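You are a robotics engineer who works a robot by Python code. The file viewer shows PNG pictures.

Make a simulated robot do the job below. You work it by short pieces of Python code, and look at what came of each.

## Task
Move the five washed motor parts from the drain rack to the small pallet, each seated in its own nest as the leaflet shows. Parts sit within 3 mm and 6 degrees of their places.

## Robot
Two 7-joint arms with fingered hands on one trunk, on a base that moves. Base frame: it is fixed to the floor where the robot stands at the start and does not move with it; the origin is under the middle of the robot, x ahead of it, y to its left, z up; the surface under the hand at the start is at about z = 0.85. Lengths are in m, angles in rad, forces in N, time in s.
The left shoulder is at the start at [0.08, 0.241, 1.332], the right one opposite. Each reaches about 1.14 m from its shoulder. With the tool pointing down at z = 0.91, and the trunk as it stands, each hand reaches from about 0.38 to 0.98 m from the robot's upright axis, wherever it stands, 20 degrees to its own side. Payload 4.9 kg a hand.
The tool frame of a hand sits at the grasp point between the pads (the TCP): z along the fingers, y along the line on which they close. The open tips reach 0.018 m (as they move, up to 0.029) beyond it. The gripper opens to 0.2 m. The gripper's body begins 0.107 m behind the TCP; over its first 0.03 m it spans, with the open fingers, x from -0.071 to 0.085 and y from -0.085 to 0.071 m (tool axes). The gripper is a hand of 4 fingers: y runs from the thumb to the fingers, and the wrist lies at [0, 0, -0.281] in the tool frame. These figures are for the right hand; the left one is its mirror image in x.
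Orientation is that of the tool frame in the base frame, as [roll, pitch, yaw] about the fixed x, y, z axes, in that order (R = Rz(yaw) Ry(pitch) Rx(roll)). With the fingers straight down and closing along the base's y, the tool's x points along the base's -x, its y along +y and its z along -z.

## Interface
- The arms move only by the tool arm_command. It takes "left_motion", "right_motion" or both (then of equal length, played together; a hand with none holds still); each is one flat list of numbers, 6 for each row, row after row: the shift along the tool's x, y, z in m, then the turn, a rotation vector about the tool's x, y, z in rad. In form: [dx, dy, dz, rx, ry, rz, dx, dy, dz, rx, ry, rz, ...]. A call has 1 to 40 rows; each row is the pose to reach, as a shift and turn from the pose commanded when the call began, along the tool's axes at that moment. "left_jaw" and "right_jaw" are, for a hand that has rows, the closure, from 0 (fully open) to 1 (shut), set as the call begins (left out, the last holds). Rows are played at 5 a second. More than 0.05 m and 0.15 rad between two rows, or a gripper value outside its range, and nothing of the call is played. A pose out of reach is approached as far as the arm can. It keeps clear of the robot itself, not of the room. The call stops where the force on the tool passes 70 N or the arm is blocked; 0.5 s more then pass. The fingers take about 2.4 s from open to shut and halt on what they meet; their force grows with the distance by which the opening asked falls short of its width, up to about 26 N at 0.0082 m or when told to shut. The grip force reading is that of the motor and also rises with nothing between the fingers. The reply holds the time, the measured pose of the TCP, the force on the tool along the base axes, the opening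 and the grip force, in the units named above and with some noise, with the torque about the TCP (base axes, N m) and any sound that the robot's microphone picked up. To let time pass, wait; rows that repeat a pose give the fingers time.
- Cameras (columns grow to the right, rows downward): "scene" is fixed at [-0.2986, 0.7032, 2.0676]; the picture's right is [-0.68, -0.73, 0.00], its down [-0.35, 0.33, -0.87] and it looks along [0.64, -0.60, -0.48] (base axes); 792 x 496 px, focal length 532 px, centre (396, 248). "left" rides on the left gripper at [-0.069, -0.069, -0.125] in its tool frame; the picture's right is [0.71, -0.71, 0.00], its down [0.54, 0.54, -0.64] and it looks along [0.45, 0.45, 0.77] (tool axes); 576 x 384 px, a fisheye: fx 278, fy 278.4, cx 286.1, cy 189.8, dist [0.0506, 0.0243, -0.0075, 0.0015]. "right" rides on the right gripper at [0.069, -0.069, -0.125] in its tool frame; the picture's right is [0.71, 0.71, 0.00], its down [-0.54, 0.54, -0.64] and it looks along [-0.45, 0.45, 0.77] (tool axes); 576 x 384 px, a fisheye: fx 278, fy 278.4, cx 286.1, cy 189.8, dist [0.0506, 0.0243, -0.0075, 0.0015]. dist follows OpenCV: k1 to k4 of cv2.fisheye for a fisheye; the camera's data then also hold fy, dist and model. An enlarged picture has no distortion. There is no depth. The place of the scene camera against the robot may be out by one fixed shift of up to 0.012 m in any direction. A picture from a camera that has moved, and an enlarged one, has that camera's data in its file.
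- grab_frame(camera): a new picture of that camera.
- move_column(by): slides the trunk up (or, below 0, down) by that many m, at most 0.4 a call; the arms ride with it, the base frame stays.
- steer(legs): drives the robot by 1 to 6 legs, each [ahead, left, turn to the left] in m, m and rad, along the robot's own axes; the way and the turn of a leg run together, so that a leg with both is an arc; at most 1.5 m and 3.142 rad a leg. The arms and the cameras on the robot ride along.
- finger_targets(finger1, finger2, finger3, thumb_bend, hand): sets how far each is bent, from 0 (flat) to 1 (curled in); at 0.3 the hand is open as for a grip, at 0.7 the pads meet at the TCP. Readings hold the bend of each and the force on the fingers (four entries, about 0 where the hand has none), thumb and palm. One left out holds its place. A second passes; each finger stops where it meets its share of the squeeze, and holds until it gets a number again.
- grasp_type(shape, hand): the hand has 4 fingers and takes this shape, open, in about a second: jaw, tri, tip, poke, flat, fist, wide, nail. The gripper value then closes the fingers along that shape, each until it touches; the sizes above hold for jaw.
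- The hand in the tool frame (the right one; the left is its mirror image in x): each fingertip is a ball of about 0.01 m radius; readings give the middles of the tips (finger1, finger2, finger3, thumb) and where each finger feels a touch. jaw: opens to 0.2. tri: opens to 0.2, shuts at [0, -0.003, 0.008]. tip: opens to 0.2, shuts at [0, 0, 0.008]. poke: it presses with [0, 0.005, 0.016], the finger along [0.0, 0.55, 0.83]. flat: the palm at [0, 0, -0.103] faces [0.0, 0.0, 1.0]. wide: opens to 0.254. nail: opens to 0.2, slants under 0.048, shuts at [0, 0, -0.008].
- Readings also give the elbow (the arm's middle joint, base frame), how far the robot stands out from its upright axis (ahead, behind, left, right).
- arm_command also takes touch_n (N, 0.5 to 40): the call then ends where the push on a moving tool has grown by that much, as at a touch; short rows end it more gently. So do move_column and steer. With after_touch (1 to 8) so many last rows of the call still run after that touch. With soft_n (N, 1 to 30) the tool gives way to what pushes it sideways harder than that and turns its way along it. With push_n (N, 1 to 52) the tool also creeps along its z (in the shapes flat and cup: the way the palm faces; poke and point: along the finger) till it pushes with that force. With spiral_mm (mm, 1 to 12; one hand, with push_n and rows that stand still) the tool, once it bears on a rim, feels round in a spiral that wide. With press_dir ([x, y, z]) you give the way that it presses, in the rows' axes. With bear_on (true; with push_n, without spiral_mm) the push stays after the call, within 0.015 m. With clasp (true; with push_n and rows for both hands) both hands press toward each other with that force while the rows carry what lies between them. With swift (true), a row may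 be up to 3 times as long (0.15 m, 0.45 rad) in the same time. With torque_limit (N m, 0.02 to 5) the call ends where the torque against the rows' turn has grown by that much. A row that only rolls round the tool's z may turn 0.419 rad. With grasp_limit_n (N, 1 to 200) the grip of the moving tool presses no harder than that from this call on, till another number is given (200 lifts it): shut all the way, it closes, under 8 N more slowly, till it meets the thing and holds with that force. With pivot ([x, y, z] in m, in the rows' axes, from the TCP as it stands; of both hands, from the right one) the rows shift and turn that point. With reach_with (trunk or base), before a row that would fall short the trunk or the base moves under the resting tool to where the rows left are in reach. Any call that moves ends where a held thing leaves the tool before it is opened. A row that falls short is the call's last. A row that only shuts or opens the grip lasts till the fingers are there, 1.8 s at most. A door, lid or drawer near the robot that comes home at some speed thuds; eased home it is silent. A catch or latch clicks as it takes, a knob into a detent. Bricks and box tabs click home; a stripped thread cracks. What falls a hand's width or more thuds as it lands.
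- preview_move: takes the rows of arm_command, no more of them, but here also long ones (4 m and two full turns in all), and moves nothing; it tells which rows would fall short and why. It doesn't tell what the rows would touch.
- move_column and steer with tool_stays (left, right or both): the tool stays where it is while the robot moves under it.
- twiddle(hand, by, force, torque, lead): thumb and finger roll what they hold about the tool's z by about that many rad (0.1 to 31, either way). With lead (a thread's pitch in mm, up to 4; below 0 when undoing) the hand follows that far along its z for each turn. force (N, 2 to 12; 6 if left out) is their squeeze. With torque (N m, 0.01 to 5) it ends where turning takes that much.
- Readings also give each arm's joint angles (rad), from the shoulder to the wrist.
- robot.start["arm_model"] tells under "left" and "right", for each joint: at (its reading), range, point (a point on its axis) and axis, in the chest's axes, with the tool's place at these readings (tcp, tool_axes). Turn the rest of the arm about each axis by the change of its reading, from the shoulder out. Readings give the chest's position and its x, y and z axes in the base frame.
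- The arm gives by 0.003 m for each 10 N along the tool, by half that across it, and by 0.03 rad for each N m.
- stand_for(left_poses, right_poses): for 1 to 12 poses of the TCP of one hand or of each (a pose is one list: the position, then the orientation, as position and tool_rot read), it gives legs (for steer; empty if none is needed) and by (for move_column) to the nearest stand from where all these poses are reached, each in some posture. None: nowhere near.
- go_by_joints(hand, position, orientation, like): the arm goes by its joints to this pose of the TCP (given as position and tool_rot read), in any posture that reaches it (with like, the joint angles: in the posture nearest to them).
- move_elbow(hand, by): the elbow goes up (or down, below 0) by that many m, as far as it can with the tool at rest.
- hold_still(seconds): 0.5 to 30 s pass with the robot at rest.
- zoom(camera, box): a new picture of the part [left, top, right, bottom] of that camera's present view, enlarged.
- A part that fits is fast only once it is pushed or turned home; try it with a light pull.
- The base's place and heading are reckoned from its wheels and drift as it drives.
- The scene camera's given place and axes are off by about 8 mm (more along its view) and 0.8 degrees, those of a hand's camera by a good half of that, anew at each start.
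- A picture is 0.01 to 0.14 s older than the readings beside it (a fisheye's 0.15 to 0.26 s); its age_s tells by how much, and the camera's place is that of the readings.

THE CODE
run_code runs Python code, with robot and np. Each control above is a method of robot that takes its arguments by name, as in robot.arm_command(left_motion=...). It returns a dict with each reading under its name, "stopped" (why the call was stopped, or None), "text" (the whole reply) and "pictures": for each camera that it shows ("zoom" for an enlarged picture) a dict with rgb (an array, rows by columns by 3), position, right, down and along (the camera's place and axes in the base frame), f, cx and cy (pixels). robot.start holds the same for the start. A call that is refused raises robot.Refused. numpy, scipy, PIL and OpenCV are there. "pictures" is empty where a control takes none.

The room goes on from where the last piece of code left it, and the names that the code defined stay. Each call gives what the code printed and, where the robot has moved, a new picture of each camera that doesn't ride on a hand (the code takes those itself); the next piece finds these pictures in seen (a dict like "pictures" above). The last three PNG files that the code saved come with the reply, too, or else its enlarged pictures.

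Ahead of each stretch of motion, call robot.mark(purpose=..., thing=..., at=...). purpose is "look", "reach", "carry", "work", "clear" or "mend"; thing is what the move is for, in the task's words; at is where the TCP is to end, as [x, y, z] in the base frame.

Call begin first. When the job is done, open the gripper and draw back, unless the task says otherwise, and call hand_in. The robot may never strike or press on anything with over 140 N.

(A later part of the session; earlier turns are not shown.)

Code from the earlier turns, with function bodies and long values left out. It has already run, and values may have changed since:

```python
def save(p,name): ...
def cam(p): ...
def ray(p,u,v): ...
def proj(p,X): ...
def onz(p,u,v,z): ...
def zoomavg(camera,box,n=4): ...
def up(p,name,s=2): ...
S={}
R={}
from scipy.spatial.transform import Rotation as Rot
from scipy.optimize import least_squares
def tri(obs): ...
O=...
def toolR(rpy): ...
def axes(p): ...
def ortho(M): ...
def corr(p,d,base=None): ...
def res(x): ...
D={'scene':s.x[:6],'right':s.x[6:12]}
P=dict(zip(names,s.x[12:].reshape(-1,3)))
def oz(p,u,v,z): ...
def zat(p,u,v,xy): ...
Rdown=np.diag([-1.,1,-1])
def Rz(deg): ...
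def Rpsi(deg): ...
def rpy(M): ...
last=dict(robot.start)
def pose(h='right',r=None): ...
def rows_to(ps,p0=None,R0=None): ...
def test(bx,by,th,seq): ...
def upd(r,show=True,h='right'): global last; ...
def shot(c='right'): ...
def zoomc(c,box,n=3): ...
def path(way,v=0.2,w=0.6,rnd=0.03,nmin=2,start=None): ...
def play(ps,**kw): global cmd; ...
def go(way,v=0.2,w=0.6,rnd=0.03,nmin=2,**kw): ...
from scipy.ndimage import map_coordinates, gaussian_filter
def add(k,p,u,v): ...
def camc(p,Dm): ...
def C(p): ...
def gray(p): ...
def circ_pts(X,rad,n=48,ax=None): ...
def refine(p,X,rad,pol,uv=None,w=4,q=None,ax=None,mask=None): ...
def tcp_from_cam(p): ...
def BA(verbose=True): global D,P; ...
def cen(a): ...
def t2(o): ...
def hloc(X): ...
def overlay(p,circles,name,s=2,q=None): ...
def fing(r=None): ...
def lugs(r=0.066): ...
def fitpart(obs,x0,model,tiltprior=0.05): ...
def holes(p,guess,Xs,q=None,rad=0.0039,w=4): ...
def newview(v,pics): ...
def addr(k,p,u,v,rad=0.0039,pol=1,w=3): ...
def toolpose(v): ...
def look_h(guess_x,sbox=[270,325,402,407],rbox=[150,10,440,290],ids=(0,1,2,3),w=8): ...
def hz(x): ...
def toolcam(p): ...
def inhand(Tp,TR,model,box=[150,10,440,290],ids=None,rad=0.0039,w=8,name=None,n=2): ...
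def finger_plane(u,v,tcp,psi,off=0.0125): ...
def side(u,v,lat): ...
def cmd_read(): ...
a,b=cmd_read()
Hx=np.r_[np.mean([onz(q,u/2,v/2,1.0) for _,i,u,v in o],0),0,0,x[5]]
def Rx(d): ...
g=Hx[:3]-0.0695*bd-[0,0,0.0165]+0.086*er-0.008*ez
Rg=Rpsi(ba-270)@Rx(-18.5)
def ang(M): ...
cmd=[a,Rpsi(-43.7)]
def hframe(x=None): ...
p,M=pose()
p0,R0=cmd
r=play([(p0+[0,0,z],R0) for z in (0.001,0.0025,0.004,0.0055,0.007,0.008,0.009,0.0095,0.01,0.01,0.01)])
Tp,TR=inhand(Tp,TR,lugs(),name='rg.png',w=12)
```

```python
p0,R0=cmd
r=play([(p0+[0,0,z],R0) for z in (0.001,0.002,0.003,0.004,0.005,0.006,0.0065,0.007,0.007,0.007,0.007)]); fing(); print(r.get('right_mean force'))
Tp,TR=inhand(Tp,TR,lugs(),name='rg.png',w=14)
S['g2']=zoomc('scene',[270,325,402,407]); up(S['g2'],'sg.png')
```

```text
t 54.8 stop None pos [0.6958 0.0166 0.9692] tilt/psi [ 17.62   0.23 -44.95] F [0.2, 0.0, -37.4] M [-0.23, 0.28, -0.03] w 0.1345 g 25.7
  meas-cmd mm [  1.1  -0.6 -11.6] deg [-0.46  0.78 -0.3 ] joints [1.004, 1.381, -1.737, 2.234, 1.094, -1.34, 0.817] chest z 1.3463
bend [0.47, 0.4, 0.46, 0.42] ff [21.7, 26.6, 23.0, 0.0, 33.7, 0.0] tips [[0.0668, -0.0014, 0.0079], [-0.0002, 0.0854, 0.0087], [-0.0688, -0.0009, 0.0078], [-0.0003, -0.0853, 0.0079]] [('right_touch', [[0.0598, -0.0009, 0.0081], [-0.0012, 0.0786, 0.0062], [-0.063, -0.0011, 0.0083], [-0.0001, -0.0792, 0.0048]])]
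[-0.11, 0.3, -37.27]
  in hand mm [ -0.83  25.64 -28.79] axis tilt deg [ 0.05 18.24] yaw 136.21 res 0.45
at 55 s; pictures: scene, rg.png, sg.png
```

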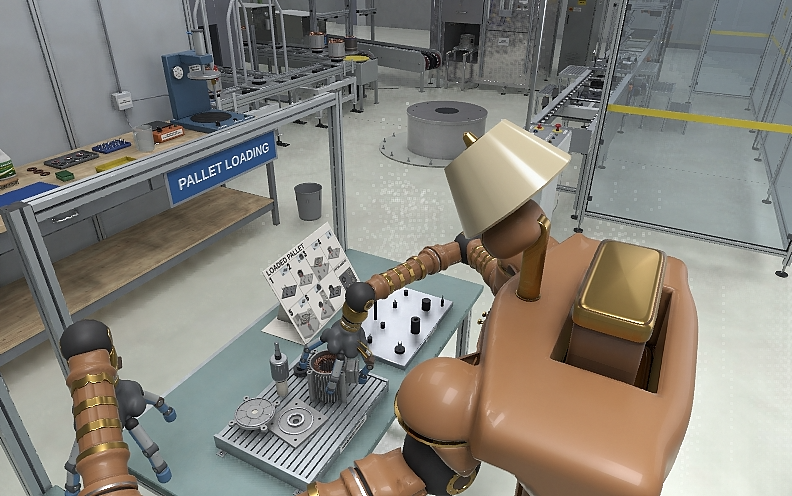

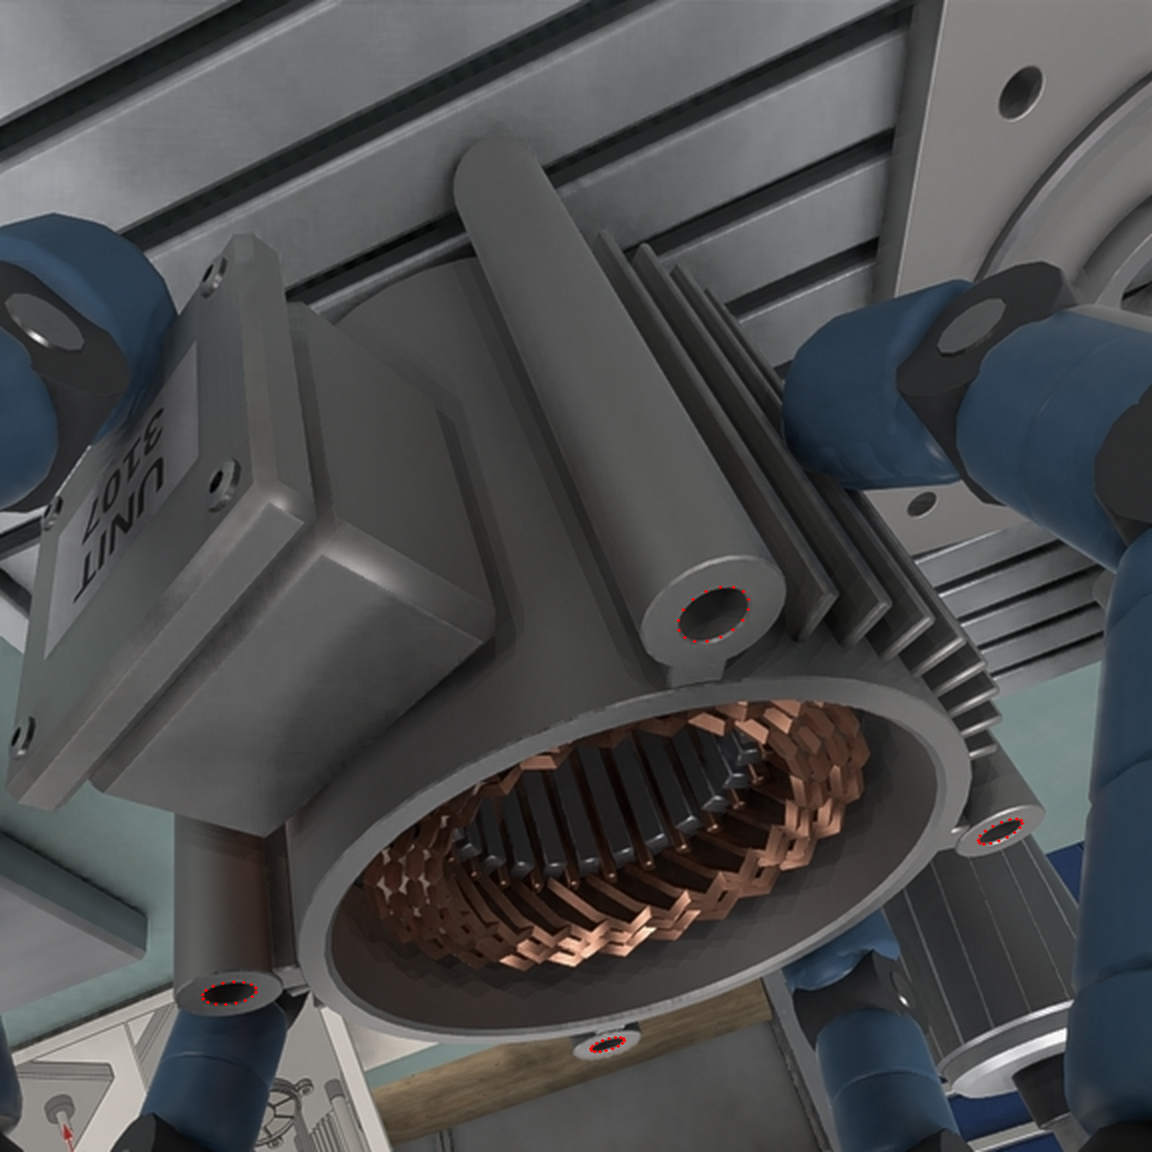

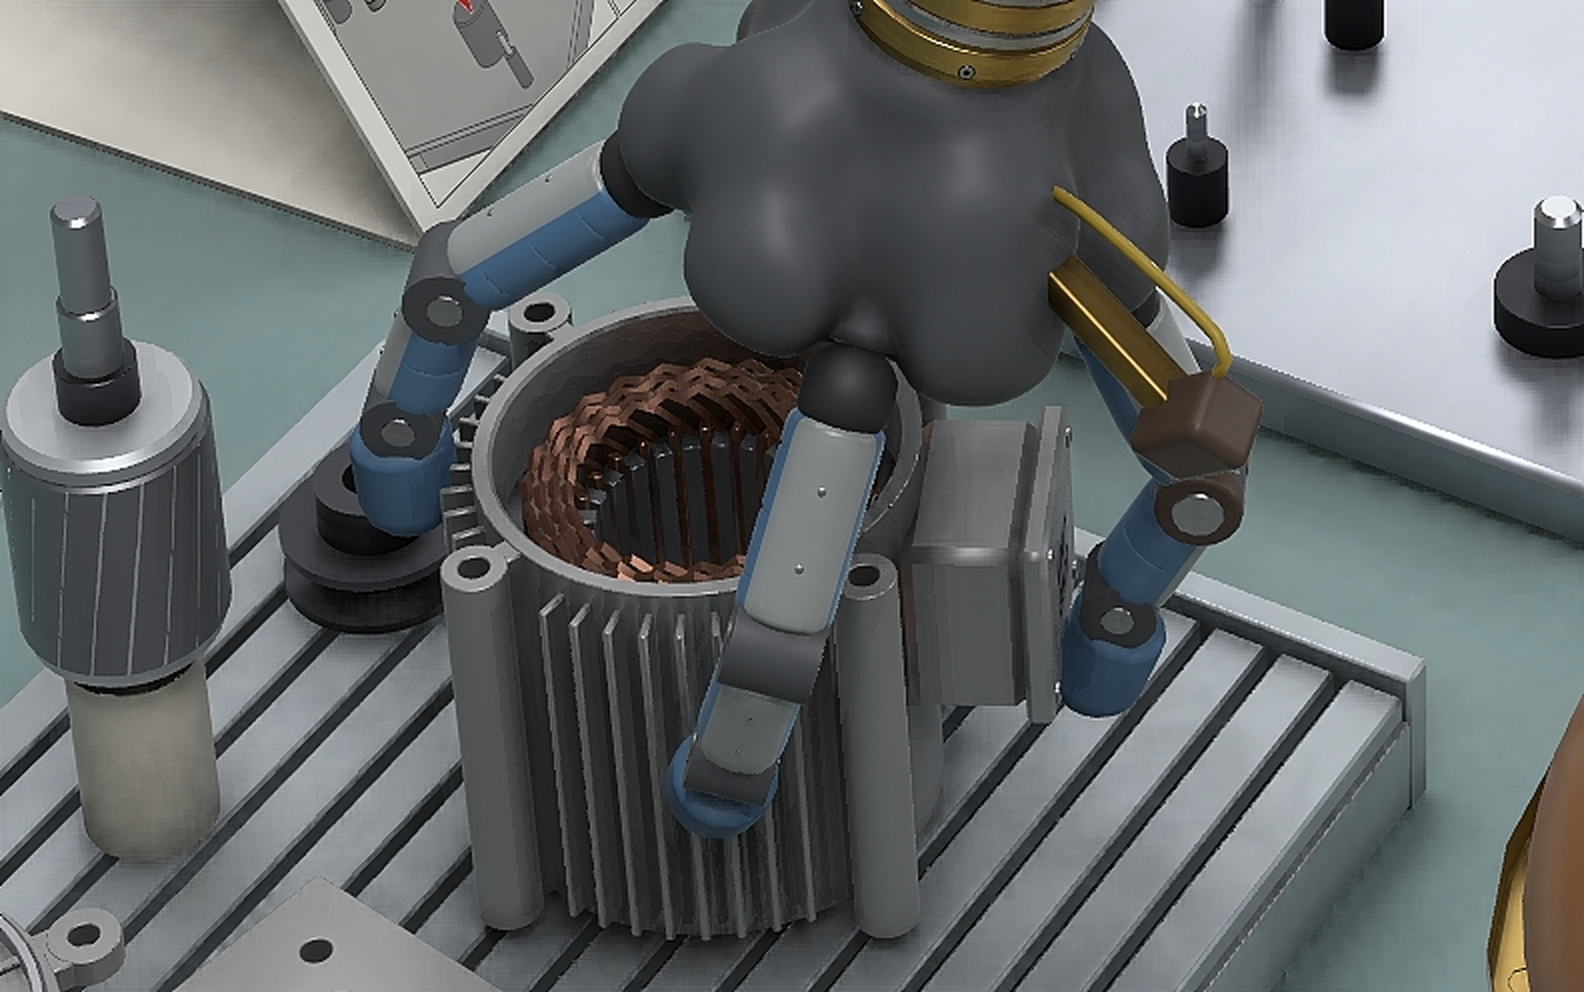

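```python
N=np.mean([P[k] for k in ['ha','hb','hc','hd']],0); PA=19.67
def pal(a,b,z): return np.r_[(N+Rz(PA)@[a,b,0])[:2],z]
def part_world(Tp,TR,tp=None):
    p,M=tp or pose(); return p+M@Tp,M@TR
hc_,hR=part_world(Tp,TR); yaw0=np.degrees(np.arctan2(hR[1,0],hR[0,0])); print(hc_,yaw0,hR[:,2],N)
p0,R0=cmd; off=p0-hc_; dy=(PA-45)-yaw0
def wp(c,s): return (np.array(c)+Rz(dy*s)@off,Rz(dy*s)@R0)
zt=1.029
way=[wp(np.r_[hc_[:2]+[0,-0.002],zt],0.02),wp(pal(-0.102,0.09,zt),0.85),wp(pal(-0.085,0.0,zt),1)]
ps_=path(way,v=0.075,w=0.3,rnd=[0.012,0.04])
# a slower start for the lift
first=[(p0+(ps_[1][0]-p0)*s,R0) for s in (0.12,0.35,0.65)]
ps_=first+ps_[1:]; print(len(ps_),np.round([ (a[0]-p0)*1000 for a in ps_[:10]],1))
robot.mark(purpose='carry',thing='motor housing',at=list(map(float,way[-1][0])))
r=play(ps_); fing()
Tp,TR=inhand(Tp,TR,lugs(),name='rg.png',w=14)
V=shot(); up(V,'v.png')
S['g2']=zoomc('scene',[315,278,447,372]); up(S['g2'],'sg.png')
```

```text
[0.7076 0.027  1.0044] 0.35428486097767903 [0.0138 0.0094 0.9999] [ 0.8762 -0.2525  0.8916]
28 [[ -0.   -0.1   1.2]
 [ -0.   -0.3   3.4]
 [ -0.   -0.5   6.3]
 [ -0.   -0.7   9.7]
 [  0.3  -4.   21.2]
 [  2.7 -17.4  24.6]
 [  5.3 -31.8  24.6]
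 [  7.8 -46.2  24.6]
 [ 10.4 -60.5  24.6]
 [ 13.  -74.9  24.6]]
t 61.2 stop None pos [ 0.7798 -0.2881  1.0035] tilt/psi [ 18.08   0.23 -70.45] F [-0.7, 0.3, -37.7] M [-0.08, 0.31, 0.01] w 0.1348 g 26.1
  meas-cmd mm [-0.5 -3.7 -1.9] deg [ 0.08  0.47 -0.12] joints [1.559, 1.468, -1.667, 2.15, 1.251, -1.281, 0.613] chest z 1.3386
bend [0.47, 0.4, 0.46, 0.41] ff [22.1, 27.3, 23.6, 0.0, 33.4, 0.0] tips [[0.0662, -0.0017, 0.0087], [0.0002, 0.0841, 0.0091], [-0.0694, -0.0017, 0.008], [0.0001, -0.0861, 0.0084]] [('right_touch', [[0.0597, -0.0021, 0.0078], [-0.0005, 0.0791, 0.0047], [-0.0636, -0.0017, 0.008], [-0.0001, -0.0802, 0.0045]])]
  in hand mm [ -0.97  25.01 -28.26] axis tilt deg [ 0.03 18.16] yaw 136.3 res 0.11
at 61 s; pictures: scene, rg.png, v.png, sg.png
```

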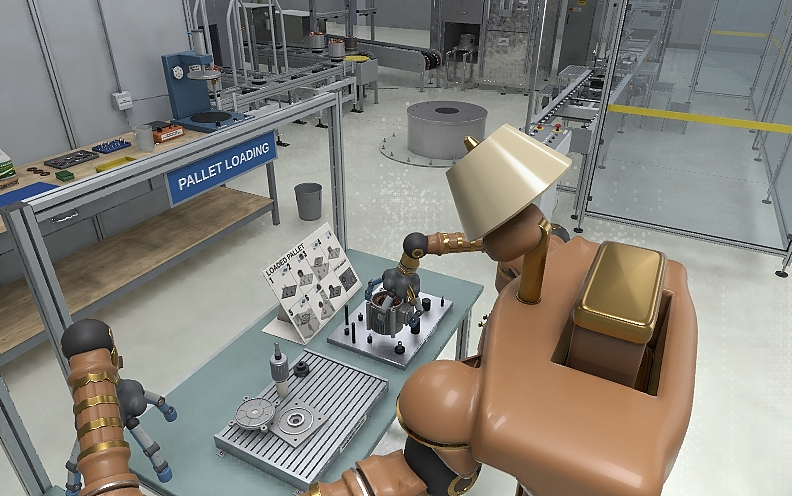

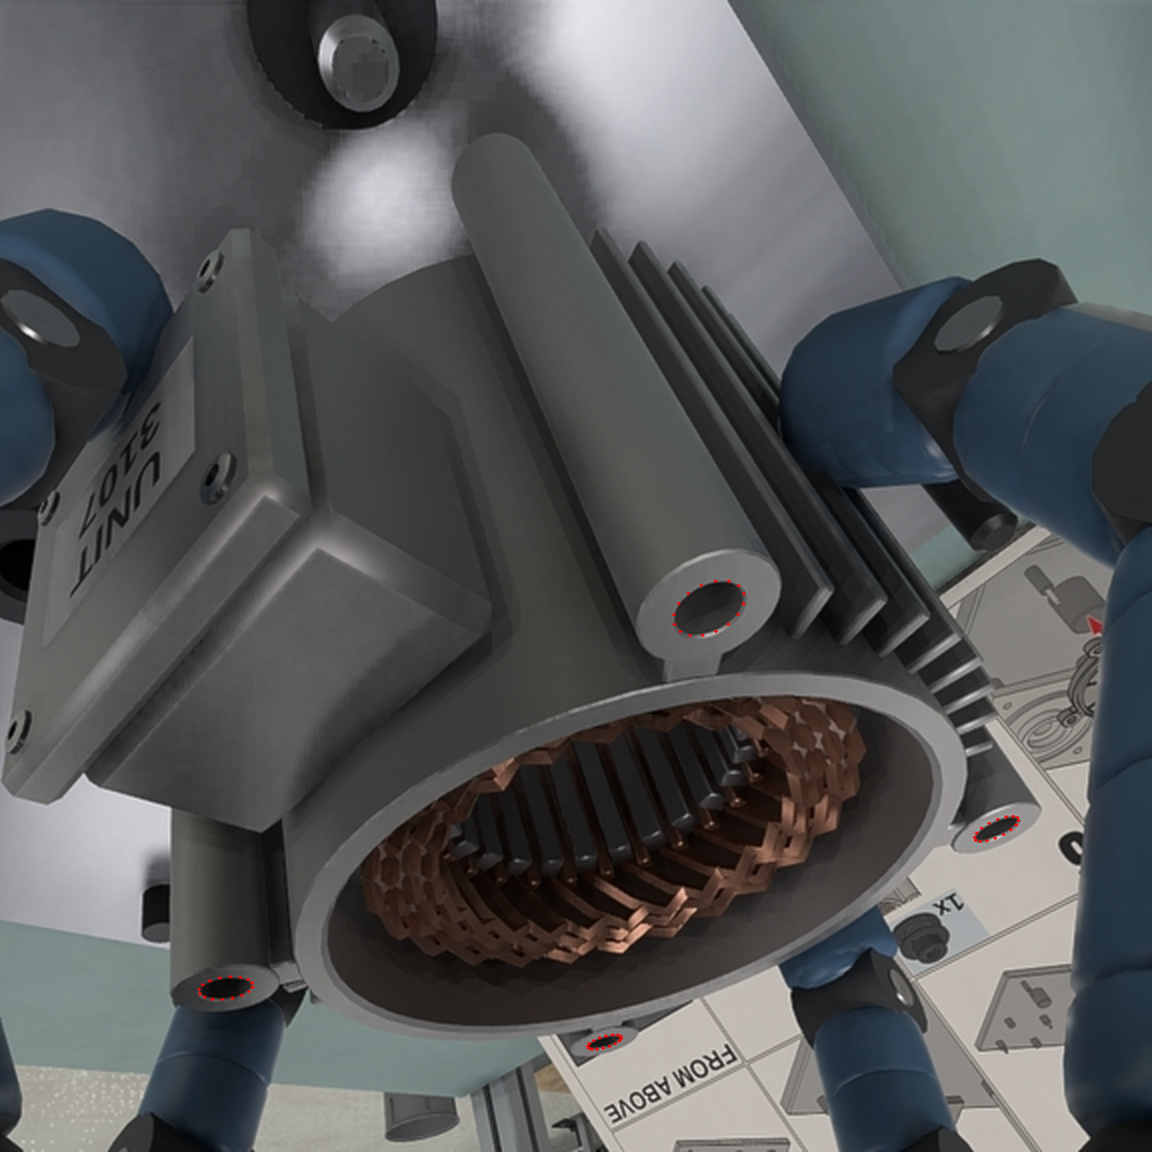

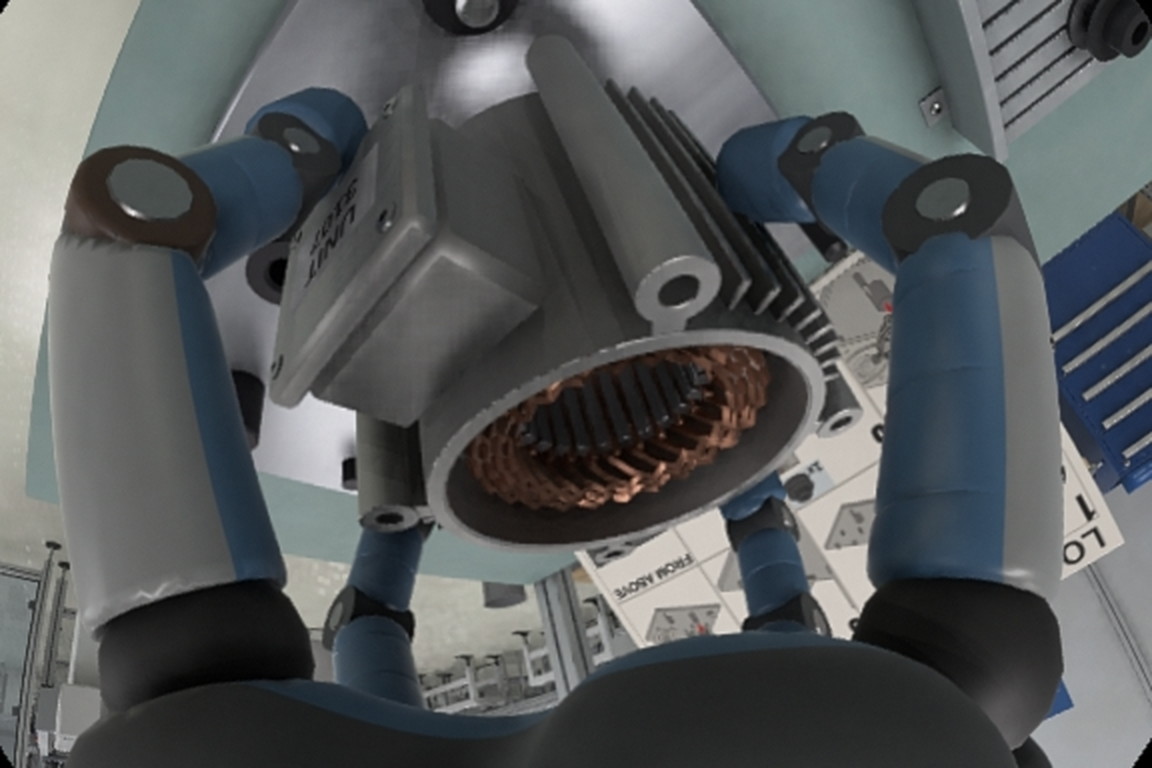

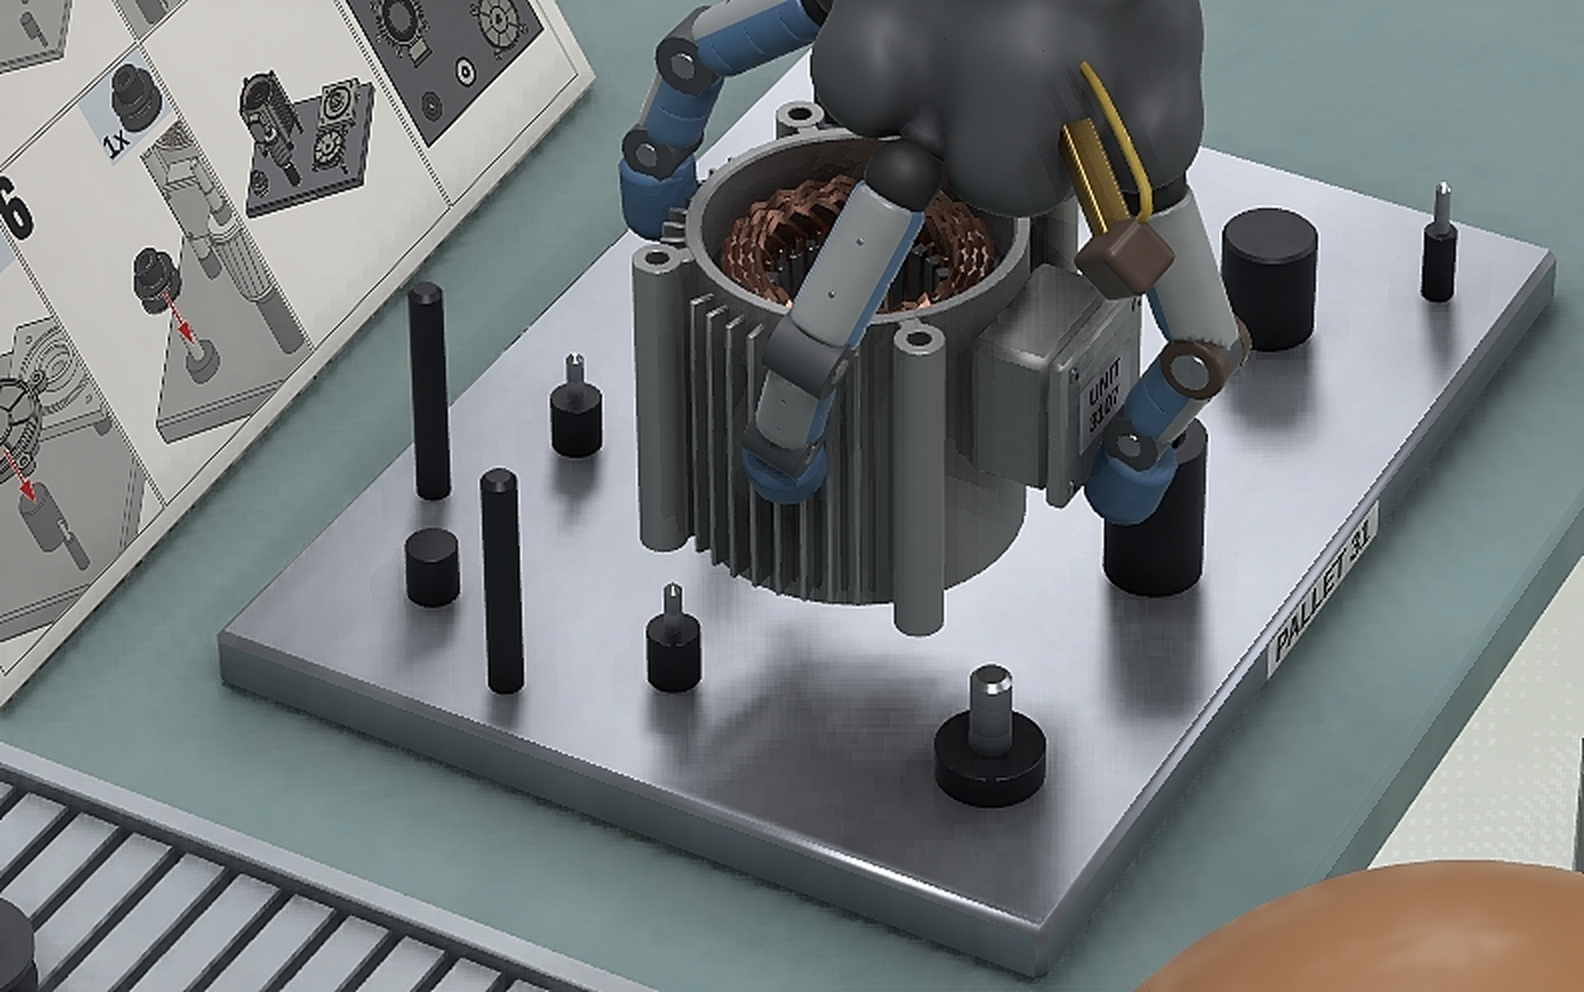

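```python
from scipy.spatial import ConvexHull
def silh(p,c,rad,h,q=None,w=4,pol=1,ax=None):
    """outline fit of an upright cylinder with middle c; returns middle pixel (2x), dilation px, stretch"""
    q=q or C(p); up_=np.array([0,0,1.]) if ax is None else ax[:,2]
    c0=proj(q,c)[0]; pts=np.r_[proj(q,circ_pts(c+up_*h/2,rad,60,ax)),proj(q,circ_pts(c-up_*h/2,rad,60,ax))]
    hv=pts[ConvexHull(pts).vertices]; hv=np.r_[hv,hv[:1]]; s=np.r_[0,np.cumsum(np.linalg.norm(np.diff(hv,axis=0),axis=1))]
    u=np.linspace(0,s[-1],120,endpoint=False); e=np.c_[np.interp(u,s,hv[:,0]),np.interp(u,s,hv[:,1])]-c0
    t=np.roll(e,-1,0)-np.roll(e,1,0); n=np.c_[t[:,1],-t[:,0]]; n/=np.linalg.norm(n,axis=1)[:,None]; n*=np.sign((n*e).sum(1))[:,None]
    a=proj(q,c+up_*0.0005)[0]-c0
    A_=np.c_[n,np.ones(len(n)),np.abs(n@a)]; x=np.zeros(4)
    for ww in (w,2):
        sv=np.arange(-ww,ww+.01,.2); b=A_@x; pp=(c0+e+n*b[:,None])[:,None]+sv[None,:,None]*n[:,None]
        I=map_coordinates(gray(p),[pp[...,1]-.5,pp[...,0]-.5],order=3,mode='nearest'); g_=np.gradient(I,axis=1); g_=g_*pol if pol else abs(g_)
        j=g_.argmax(1); wt=np.clip(g_.max(1),0,None); wt=np.minimum(wt/np.median(wt),1)**2*((j>0)&(j<len(sv)-1)); off=sv[j]+b
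        x=least_squares(lambda x:np.r_[(A_@x-off)*wt,x[3]*0.05],x,loss='cauchy',f_scale=0.25).x
    return (c0+x[:2])*2,x[2],x[3],np.median(abs(A_@x-off))
zp=0.8716
CYL={k:(0.008,0.020) for k in ['ha','hb','hc','hd','fa','fb','fc','fd']}
CYL.update(post1=(0.0055,0.085),post2=(0.0055,0.085),post3=(0.0055,0.085),rot=(0.015,0.055),epost=(0.0155,0.0395),epin=(0.005,0.027),pul=(0.016,0.0125))
for k,(rad,h) in CYL.items():
    base=oz(S['c2'],*(proj(C(S['c2']),P[k])[0]*2),zp+h) if k in('pul','fa','fc','fd','rot','epin','post3') else P[k]
    P[k+'m']=np.r_[base[:2],zp+h/2]
vis={'c2':(S['c2'],list(CYL)),'b':(R['b'],['ha','hb','hc','hd','post1','post2','pul']),'c':(R['c'],['fb','epost','hb','hc']),'v2c':(R['v2c'],['ha','hd','post1','post2'])}
for nm,(p,ks) in vis.items():
    for k in ks:
        uv,dl,stt,e=silh(p,P[k+'m'],*CYL[k]); print(nm,k,np.round(uv-proj(C(p),P[k+'m'])[0]*2,1),'dil',round(dl,2),'dh mm',round(stt,2),'e',round(e,2)); add(k+'m',p,*uv)
```

```text
c2 ha [-0.3 -0.6] dil 1.3 dh mm -1.31 e 0.01
c2 hb [-0.5  0.7] dil 1.13 dh mm -1.02 e 0.08
c2 hc [-0.   1.1] dil 1.25 dh mm -1.29 e 0.03
c2 hd [-0.8 -1. ] dil 1.31 dh mm -1.32 e 0.02
c2 fa [-1.3 -0.5] dil 1.24 dh mm -1.5 e 0.03
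c2 fb [1.8 0. ] dil 1.06 dh mm -1.25 e 0.17
c2 fc [-1.5 -1.5] dil 1.16 dh mm -1.6 e 0.01
c2 fd [-1.8 -1.8] dil 1.11 dh mm -1.42 e 0.01
c2 post1 [0.3 0.7] dil 0.54 dh mm -2.54 e 0.19
c2 post2 [ 0.4 -0.2] dil 0.45 dh mm -2.07 e 0.17
c2 post3 [-1.4 -0.4] dil 0.47 dh mm -2.92 e 0.2
c2 rot [-1.   0.5] dil 2.74 dh mm -1.99 e 0.2
c2 epost [-0.   0.9] dil 2.2 dh mm -2.29 e 0.18
c2 epin [-0.  -1.1] dil 1.19 dh mm -0.37 e 0.16
c2 pul [-1.7 -1.6] dil 2.91 dh mm -2.39 e 0.18
b ha [-0.1  2.4] dil 1.38 dh mm -1.21 e 0.01
b hb [1.8 2.6] dil 1.65 dh mm -1.76 e 0.02
b hc [2.1 2.5] dil 1.29 dh mm -1.32 e 0.03
b hd [-0.6  3. ] dil 1.14 dh mm -1.27 e 0.02
b post1 [-0.3  0.6] dil 0.44 dh mm -2.61 e 0.01
b post2 [-0.8  1. ] dil 0.41 dh mm -2.81 e 0.01
b pul [-2.3  4. ] dil 3.84 dh mm -4.0 e 0.16
c fb [0.4 1.5] dil 1.67 dh mm -1.74 e 0.18
c epost [2.5 2.7] dil 3.05 dh mm -2.47 e 0.28
c hb [1.7 2.4] dil 1.36 dh mm -1.77 e 0.02
c hc [1.9 2.4] dil 1.09 dh mm -1.53 e 0.05
v2c ha [0.9 0.9] dil 2.88 dh mm -1.47 e 0.16
v2c hd [1.  2.2] dil 2.33 dh mm -1.44 e 0.01
v2c post1 [ 1.2 -1.9] dil 1.23 dh mm -2.92 e 0.02
v2c post2 [-0.  -0.2] dil 0.91 dh mm -2.19 e 0.02
at 61 s; pictures: none, as the robot has not moved
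```

```python
CYL={k:(0.0088,0.020) for k in ['ha','hb','hc','hd','fa','fb','fc','fd']}
CYL.update(post1=(0.0059,0.083),post2=(0.0059,0.083),post3=(0.0059,0.083),rot=(0.0167,0.055),epost=(0.017,0.039),epin=(0.0058,0.027),pul=(0.0177,0.012))
for k in CYL: O.pop(k+'m',None)
for nm,(p,ks) in vis.items():
    for k in ks:
        uv,dl,stt,e=silh(p,P[k+'m'],*CYL[k]); print(nm,k,'dil',round(dl,2),'dh',round(stt,2),'e',round(e,2),end=' | '); add(k+'m',p,*uv)
for k in ['ha','hb','hc','hd','fb','post1','post2','epost']: O.pop(k,None)
ZO={'postm':None}
single={k:O.pop(k+'m') for k in ['post3','rot','epin']}
level=[['H1','H2','H3','H4'],['F1','F2','F3','F4'],['E1','E2','E3','E4'],[k+'m' for k in ['ha','hb','hc','hd','fa','fb','fc','fd']],['post1m','post2m']]
BA(False); print(); print(D['scene'],D['right'])
for k in CYL:
    if k+'m' in O: print(k,P[k+'m'],[np.round(np.linalg.norm(proj(C(p),P[k+'m'])[0]*2-[u,v]),1).item() for p,u,v in O[k+'m']])
def nest(a):
    Q=np.array([P[a+k+'m'] for k in 'abcd']); c=Q.mean(0); d=Q-c
    return c,np.linalg.norm(d[:,:2],axis=1)*1000,(np.degrees(np.arctan2(d[:,1],d[:,0]))-45)%90
print(nest('h'),nest('f'),sep='\n')
```

```text
c2 ha dil 0.08 dh -0.76 e 0.02 | c2 hb dil 0.01 dh -0.54 e 0.02 | c2 hc dil 0.09 dh -0.69 e 0.18 | c2 hd dil 0.08 dh -0.69 e 0.17 | c2 fa dil 0.12 dh -0.87 e 0.02 | c2 fb dil -0.02 dh -0.55 e 0.04 | c2 fc dil 0.09 dh -0.89 e 0.01 | c2 fd dil 0.01 dh -0.7 e 0.01 | c2 post1 dil -0.08 dh -0.05 e 0.18 | c2 post2 dil -0.13 dh 0.18 e 0.19 | c2 post3 dil -0.11 dh -0.37 e 0.19 | c2 rot dil 0.22 dh -0.72 e 0.18 | c2 epost dil 0.08 dh -0.53 e 0.18 | c2 epin dil 0.09 dh 0.17 e 0.16 | c2 pul dil 0.21 dh -0.61 e 0.06 | b ha dil 0.09 dh -0.64 e 0.02 | b hb dil 0.17 dh -0.95 e 0.02 | b hc dil 0.03 dh -0.58 e 0.04 | b hd dil -0.04 dh -0.37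 e 0.03 | b post1 dil -0.18 dh -0.13 e 0.01 | b post2 dil -0.2 dh -0.3 e 0.01 | b pul dil 0.22 dh 0.37 e 0.05 | c fb dil 0.18 dh -0.84 e 0.01 | c epost dil 0.2 dh -1.05 e 0.01 | c hb dil 0.1 dh -0.98 e 0.02 | c hc dil -0.0 dh -0.71 e 0.05 | v2c ha dil 0.34 dh -0.72 e 0.01 | v2c hd dil 0.22 dh -0.73 e 0.01 | v2c post1 dil -0.02 dh -0.47 e 0.01 | v2c post2 dil -0.16 dh 0.14 e 0.0 | 
[ 0.0031  0.0083  0.0002 -0.0044 -0.     -0.0101] [-0.0003  0.0022  0.0017 -0.0018  0.0021  0.0067]
ha [ 0.8164 -0.2235  0.8818] [0.2, 0.2, 0.2]
hb [ 0.8476 -0.3115  0.8818] [0.1, 0.2, 0.2]
hc [ 0.9356 -0.2803  0.8818] [0.3, 0.1, 0.3]
hd [ 0.9044 -0.1923  0.8818] [0.0, 0.3, 0.1]
fa [ 0.9103 -0.4289  0.8818] [0.0]
fb [ 0.9415 -0.5169  0.8818] [0.1, 0.1]
fc [ 1.0295 -0.4856  0.8818] [0.0]
fd [ 0.9984 -0.3977  0.8818] [0.0]
post1 [ 0.8505 -0.1802  0.9135] [0.2, 0.2, 0.2]
post2 [ 0.9476 -0.2266  0.9135] [0.1, 0.2, 0.1]
epost [ 0.8236 -0.5088  0.8914] [0.0, 0.0]
pul [ 0.7116 -0.2676  0.8779] [0.0, 0.0]
(array([ 0.876 , -0.2519,  0.8818]), array([66.0453, 65.993 , 66.0342, 65.9876]), array([19.5098, 19.5053, 19.5144, 19.4956]))
(array([ 0.9699, -0.4573,  0.8818]), array([66.0343, 66.0189, 65.9677, 65.994 ]), array([19.5169, 19.5201, 19.5386, 19.4622]))
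at 61 s; pictures: none, as the robot has not moved
```

```python
N=nest('h')[0]; N[2]=0.8915; PA=19.51; NF=nest('f')[0]; NF[2]=0.8915
for k,ob in single.items():
    p,u,v=ob[0]; P[k+'m']=oz(p,u,v,0.8717+CYL[k][1]/2); print(k,P[k+'m'],Rz(-PA)@(P[k+'m']-N))
for k in ['epost','pul']: print(k,Rz(-PA)@(P[k+'m']-N))
def camat(q,p,M):
    q=dict(q); q['position']=p+M@q['position']
    for a in ('right','down','along'): q[a]=M@q[a]
    return q
def solve_tool(hobs,sobs,pr):
    """hobs: (hand picture, world point, uv); sobs: (scene picture, tool point, uv)"""
    p1,M1=pose(); p2,M2=tcp_from_cam(pr); qs=[toolcam(p) for p,_,_ in hobs]
    def tp(x): return p2+x[:3],Rot.from_rotvec(x[3:]).as_matrix()@M2
    def f(x):
        p,M=tp(x); out=[x[:3]/0.0012,(p-p1)/0.0012,x[3:]/0.002,Rot.from_matrix(M@M1.T).as_rotvec()/0.002]
        for q,(pp,X,uv) in zip(qs,hobs): out.append((proj(camat(q,p,M),X)[0]*2-uv)/1.5)
        for pp,L,uv in sobs: out.append((proj(C(pp),p+M@L)[0]*2-uv)/0.7)
        return np.concatenate(out)
    s=least_squares(f,np.zeros(6),x_scale=0.001,loss='soft_l1'); sd=np.sqrt(np.diag(np.linalg.inv(s.jac.T@s.jac)))
    print('  tool fit: shift mm',np.round(s.x[:3]*1000,1),'rot deg',np.round(np.degrees(s.x[3:]),2),'sd',np.round(sd[:3]*1000,2),np.round(np.degrees(sd[3:]),2),'res',np.round(s.fun[12:],1))
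    return tp(s.x)
def sholes(ps,Tp,TR,ids,model=None,rad=0.0039,w=6):
    model=lugs() if model is None else model; p,M=pose(); out=[]
    for i in ids:
        L=Tp+TR@model[i]; c,rr,e=refine(ps,p+M@L,rad,1,w=w,ax=M@TR); out.append((ps,L,c))
    return out
def report(tp,Tp,TR,ctr,h=0.110):
    c,Rw=part_world(Tp,TR,tp); b=c-Rw[:,2]*h; B=Rz(-PA)
    print('  bottom (a,b,z) mm',np.round(B@(b-ctr)*1000,2),'lean deg',np.round(np.degrees(B@Rw[:,2])[:2],2),'yaw',round(np.degrees(np.arctan2(Rw[1,0],Rw[0,0]))-PA,2))
    return c,Rw
pr=zoomc('right',[150,10,440,290]); 
hob=[(pr,P['pulpin'],np.array([358.4,69.]))]
sob=sholes(S['g2'],Tp,TR,[0,2,3])
tp=solve_tool([],sob,pr); c,Rw=report(tp,Tp,TR,N)
q=camat(toolcam(pr),*tp); print(proj(q,[P['pulpin'],np.r_[P['post1m'][:2],0.9568]])*2,P['pulpin'])
```

```text
post3 [ 0.9016 -0.3238  0.9132] [ 0.0001 -0.0763  0.0217]
rot [ 0.752  -0.3809  0.8992] [-0.16   -0.0801  0.0077]
epin [ 0.7959 -0.5693  0.8852] [-0.1815 -0.2724 -0.0063]
epost [-0.1352 -0.2247 -0.0001]
pul [-0.1602  0.0401 -0.0136]
  tool fit: shift mm [ 0.3  1.8 -1.1] rot deg [ 0.08  0.12 -0.03] sd [0.71 0.62 0.67] [0.1  0.1  0.07] res [-0.2 -0.4  0.2  0.1  0.1 -0.1]
  bottom (a,b,z) mm [-89.26  -2.3   34.84] lean deg [ 0.37 -0.11] yaw -44.73
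[[ 362.2832   68.0958]
 [1000.6575  538.2811]] [ 0.7117 -0.2677  0.9119]
at 61 s; pictures: 237_zoom.png, 238_zoom.png, 239_zoom.png
```

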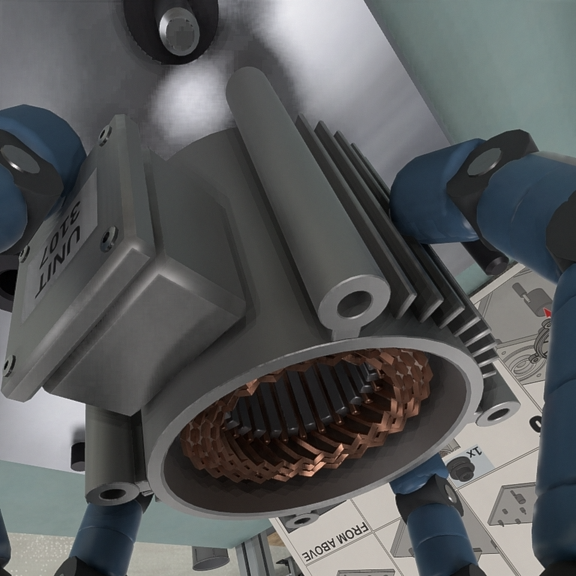

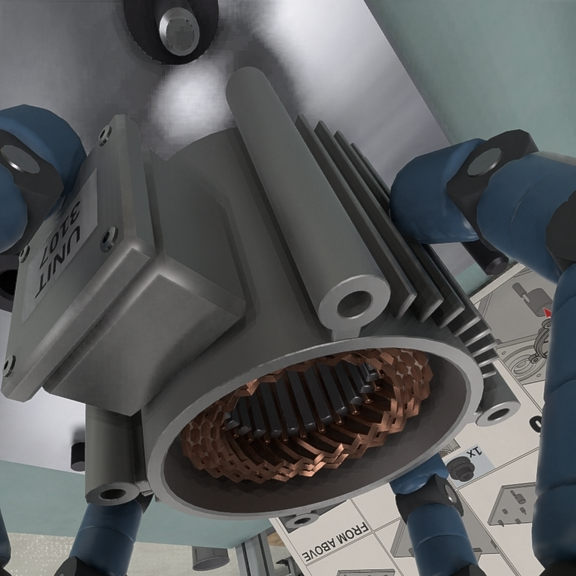

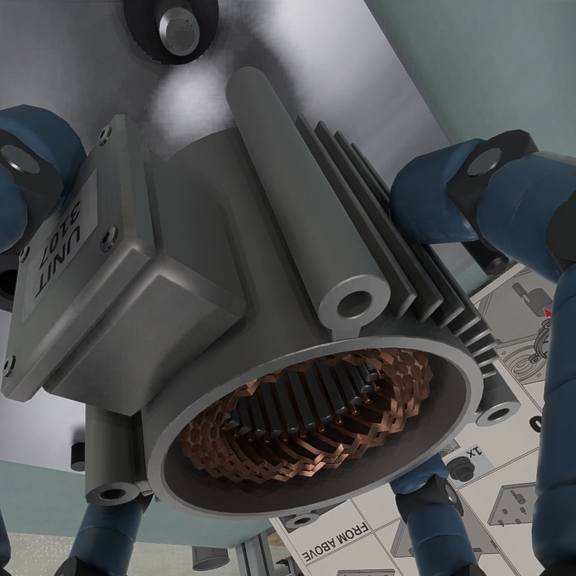

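```python
def delta_cmd(c,Rw,c_des,R_des):
    dR=R_des@Rw.T; p0,R0=cmd; pa=tp[0]
    return (p0+(c_des+dR@(pa-c)-pa),dR@R0)
Rh=Rz(PA-45)
tgt=delta_cmd(c,Rw,N+[0,0,0.110+0.024],Rh)
mid=(cmd[0]+(tgt[0]-cmd[0])*[0.55,0.55,0.15]+Rz(PA)@[0,0.0008,0],tgt[1])
robot.mark(purpose='carry',thing='motor housing',at=list(map(float,tgt[0])))
r=go([mid,tgt],v=0.06,w=0.2); fing()
Tp,TR=inhand(Tp,TR,lugs(),w=6)
pr=zoomc('right',[150,10,440,290]); up(pr,'rg.png')
V=shot(); up(V,'v.png')
S['g2']=zoomc('scene',[305,270,437,365]); up(S['g2'],'sg.png')
```

```text
t 64.9 stop None pos [ 0.8629 -0.2535  0.9925] tilt/psi [ 18.6    0.   -70.68] F [0.5, 0.2, -37.3] M [-0.09, 0.34, -0.02] w 0.1348 g 26.5
  meas-cmd mm [-0.2 -1.1 -2. ] deg [ 0.01  0.29 -0.08] joints [1.375, 1.457, -1.637, 1.943, 1.257, -1.274, 0.593] chest z 1.3309
bend [0.47, 0.4, 0.46, 0.41] ff [22.0, 26.9, 23.4, 0.0, 33.0, 0.0] tips [[0.0662, -0.0017, 0.0087], [0.0002, 0.0841, 0.0091], [-0.0694, -0.0017, 0.008], [0.0001, -0.0861, 0.0084]] [('right_touch', [[0.06, -0.0008, 0.0081], [0.0004, 0.0802, 0.0041], [-0.0639, -0.002, 0.0073], [-0.0002, -0.0805, 0.0053]])]
  in hand mm [ -0.92  24.96 -28.07] axis tilt deg [ 0.   18.15] yaw 136.34 res 0.07
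at 65 s; pictures: scene, rg.png, v.png, sg.png
```

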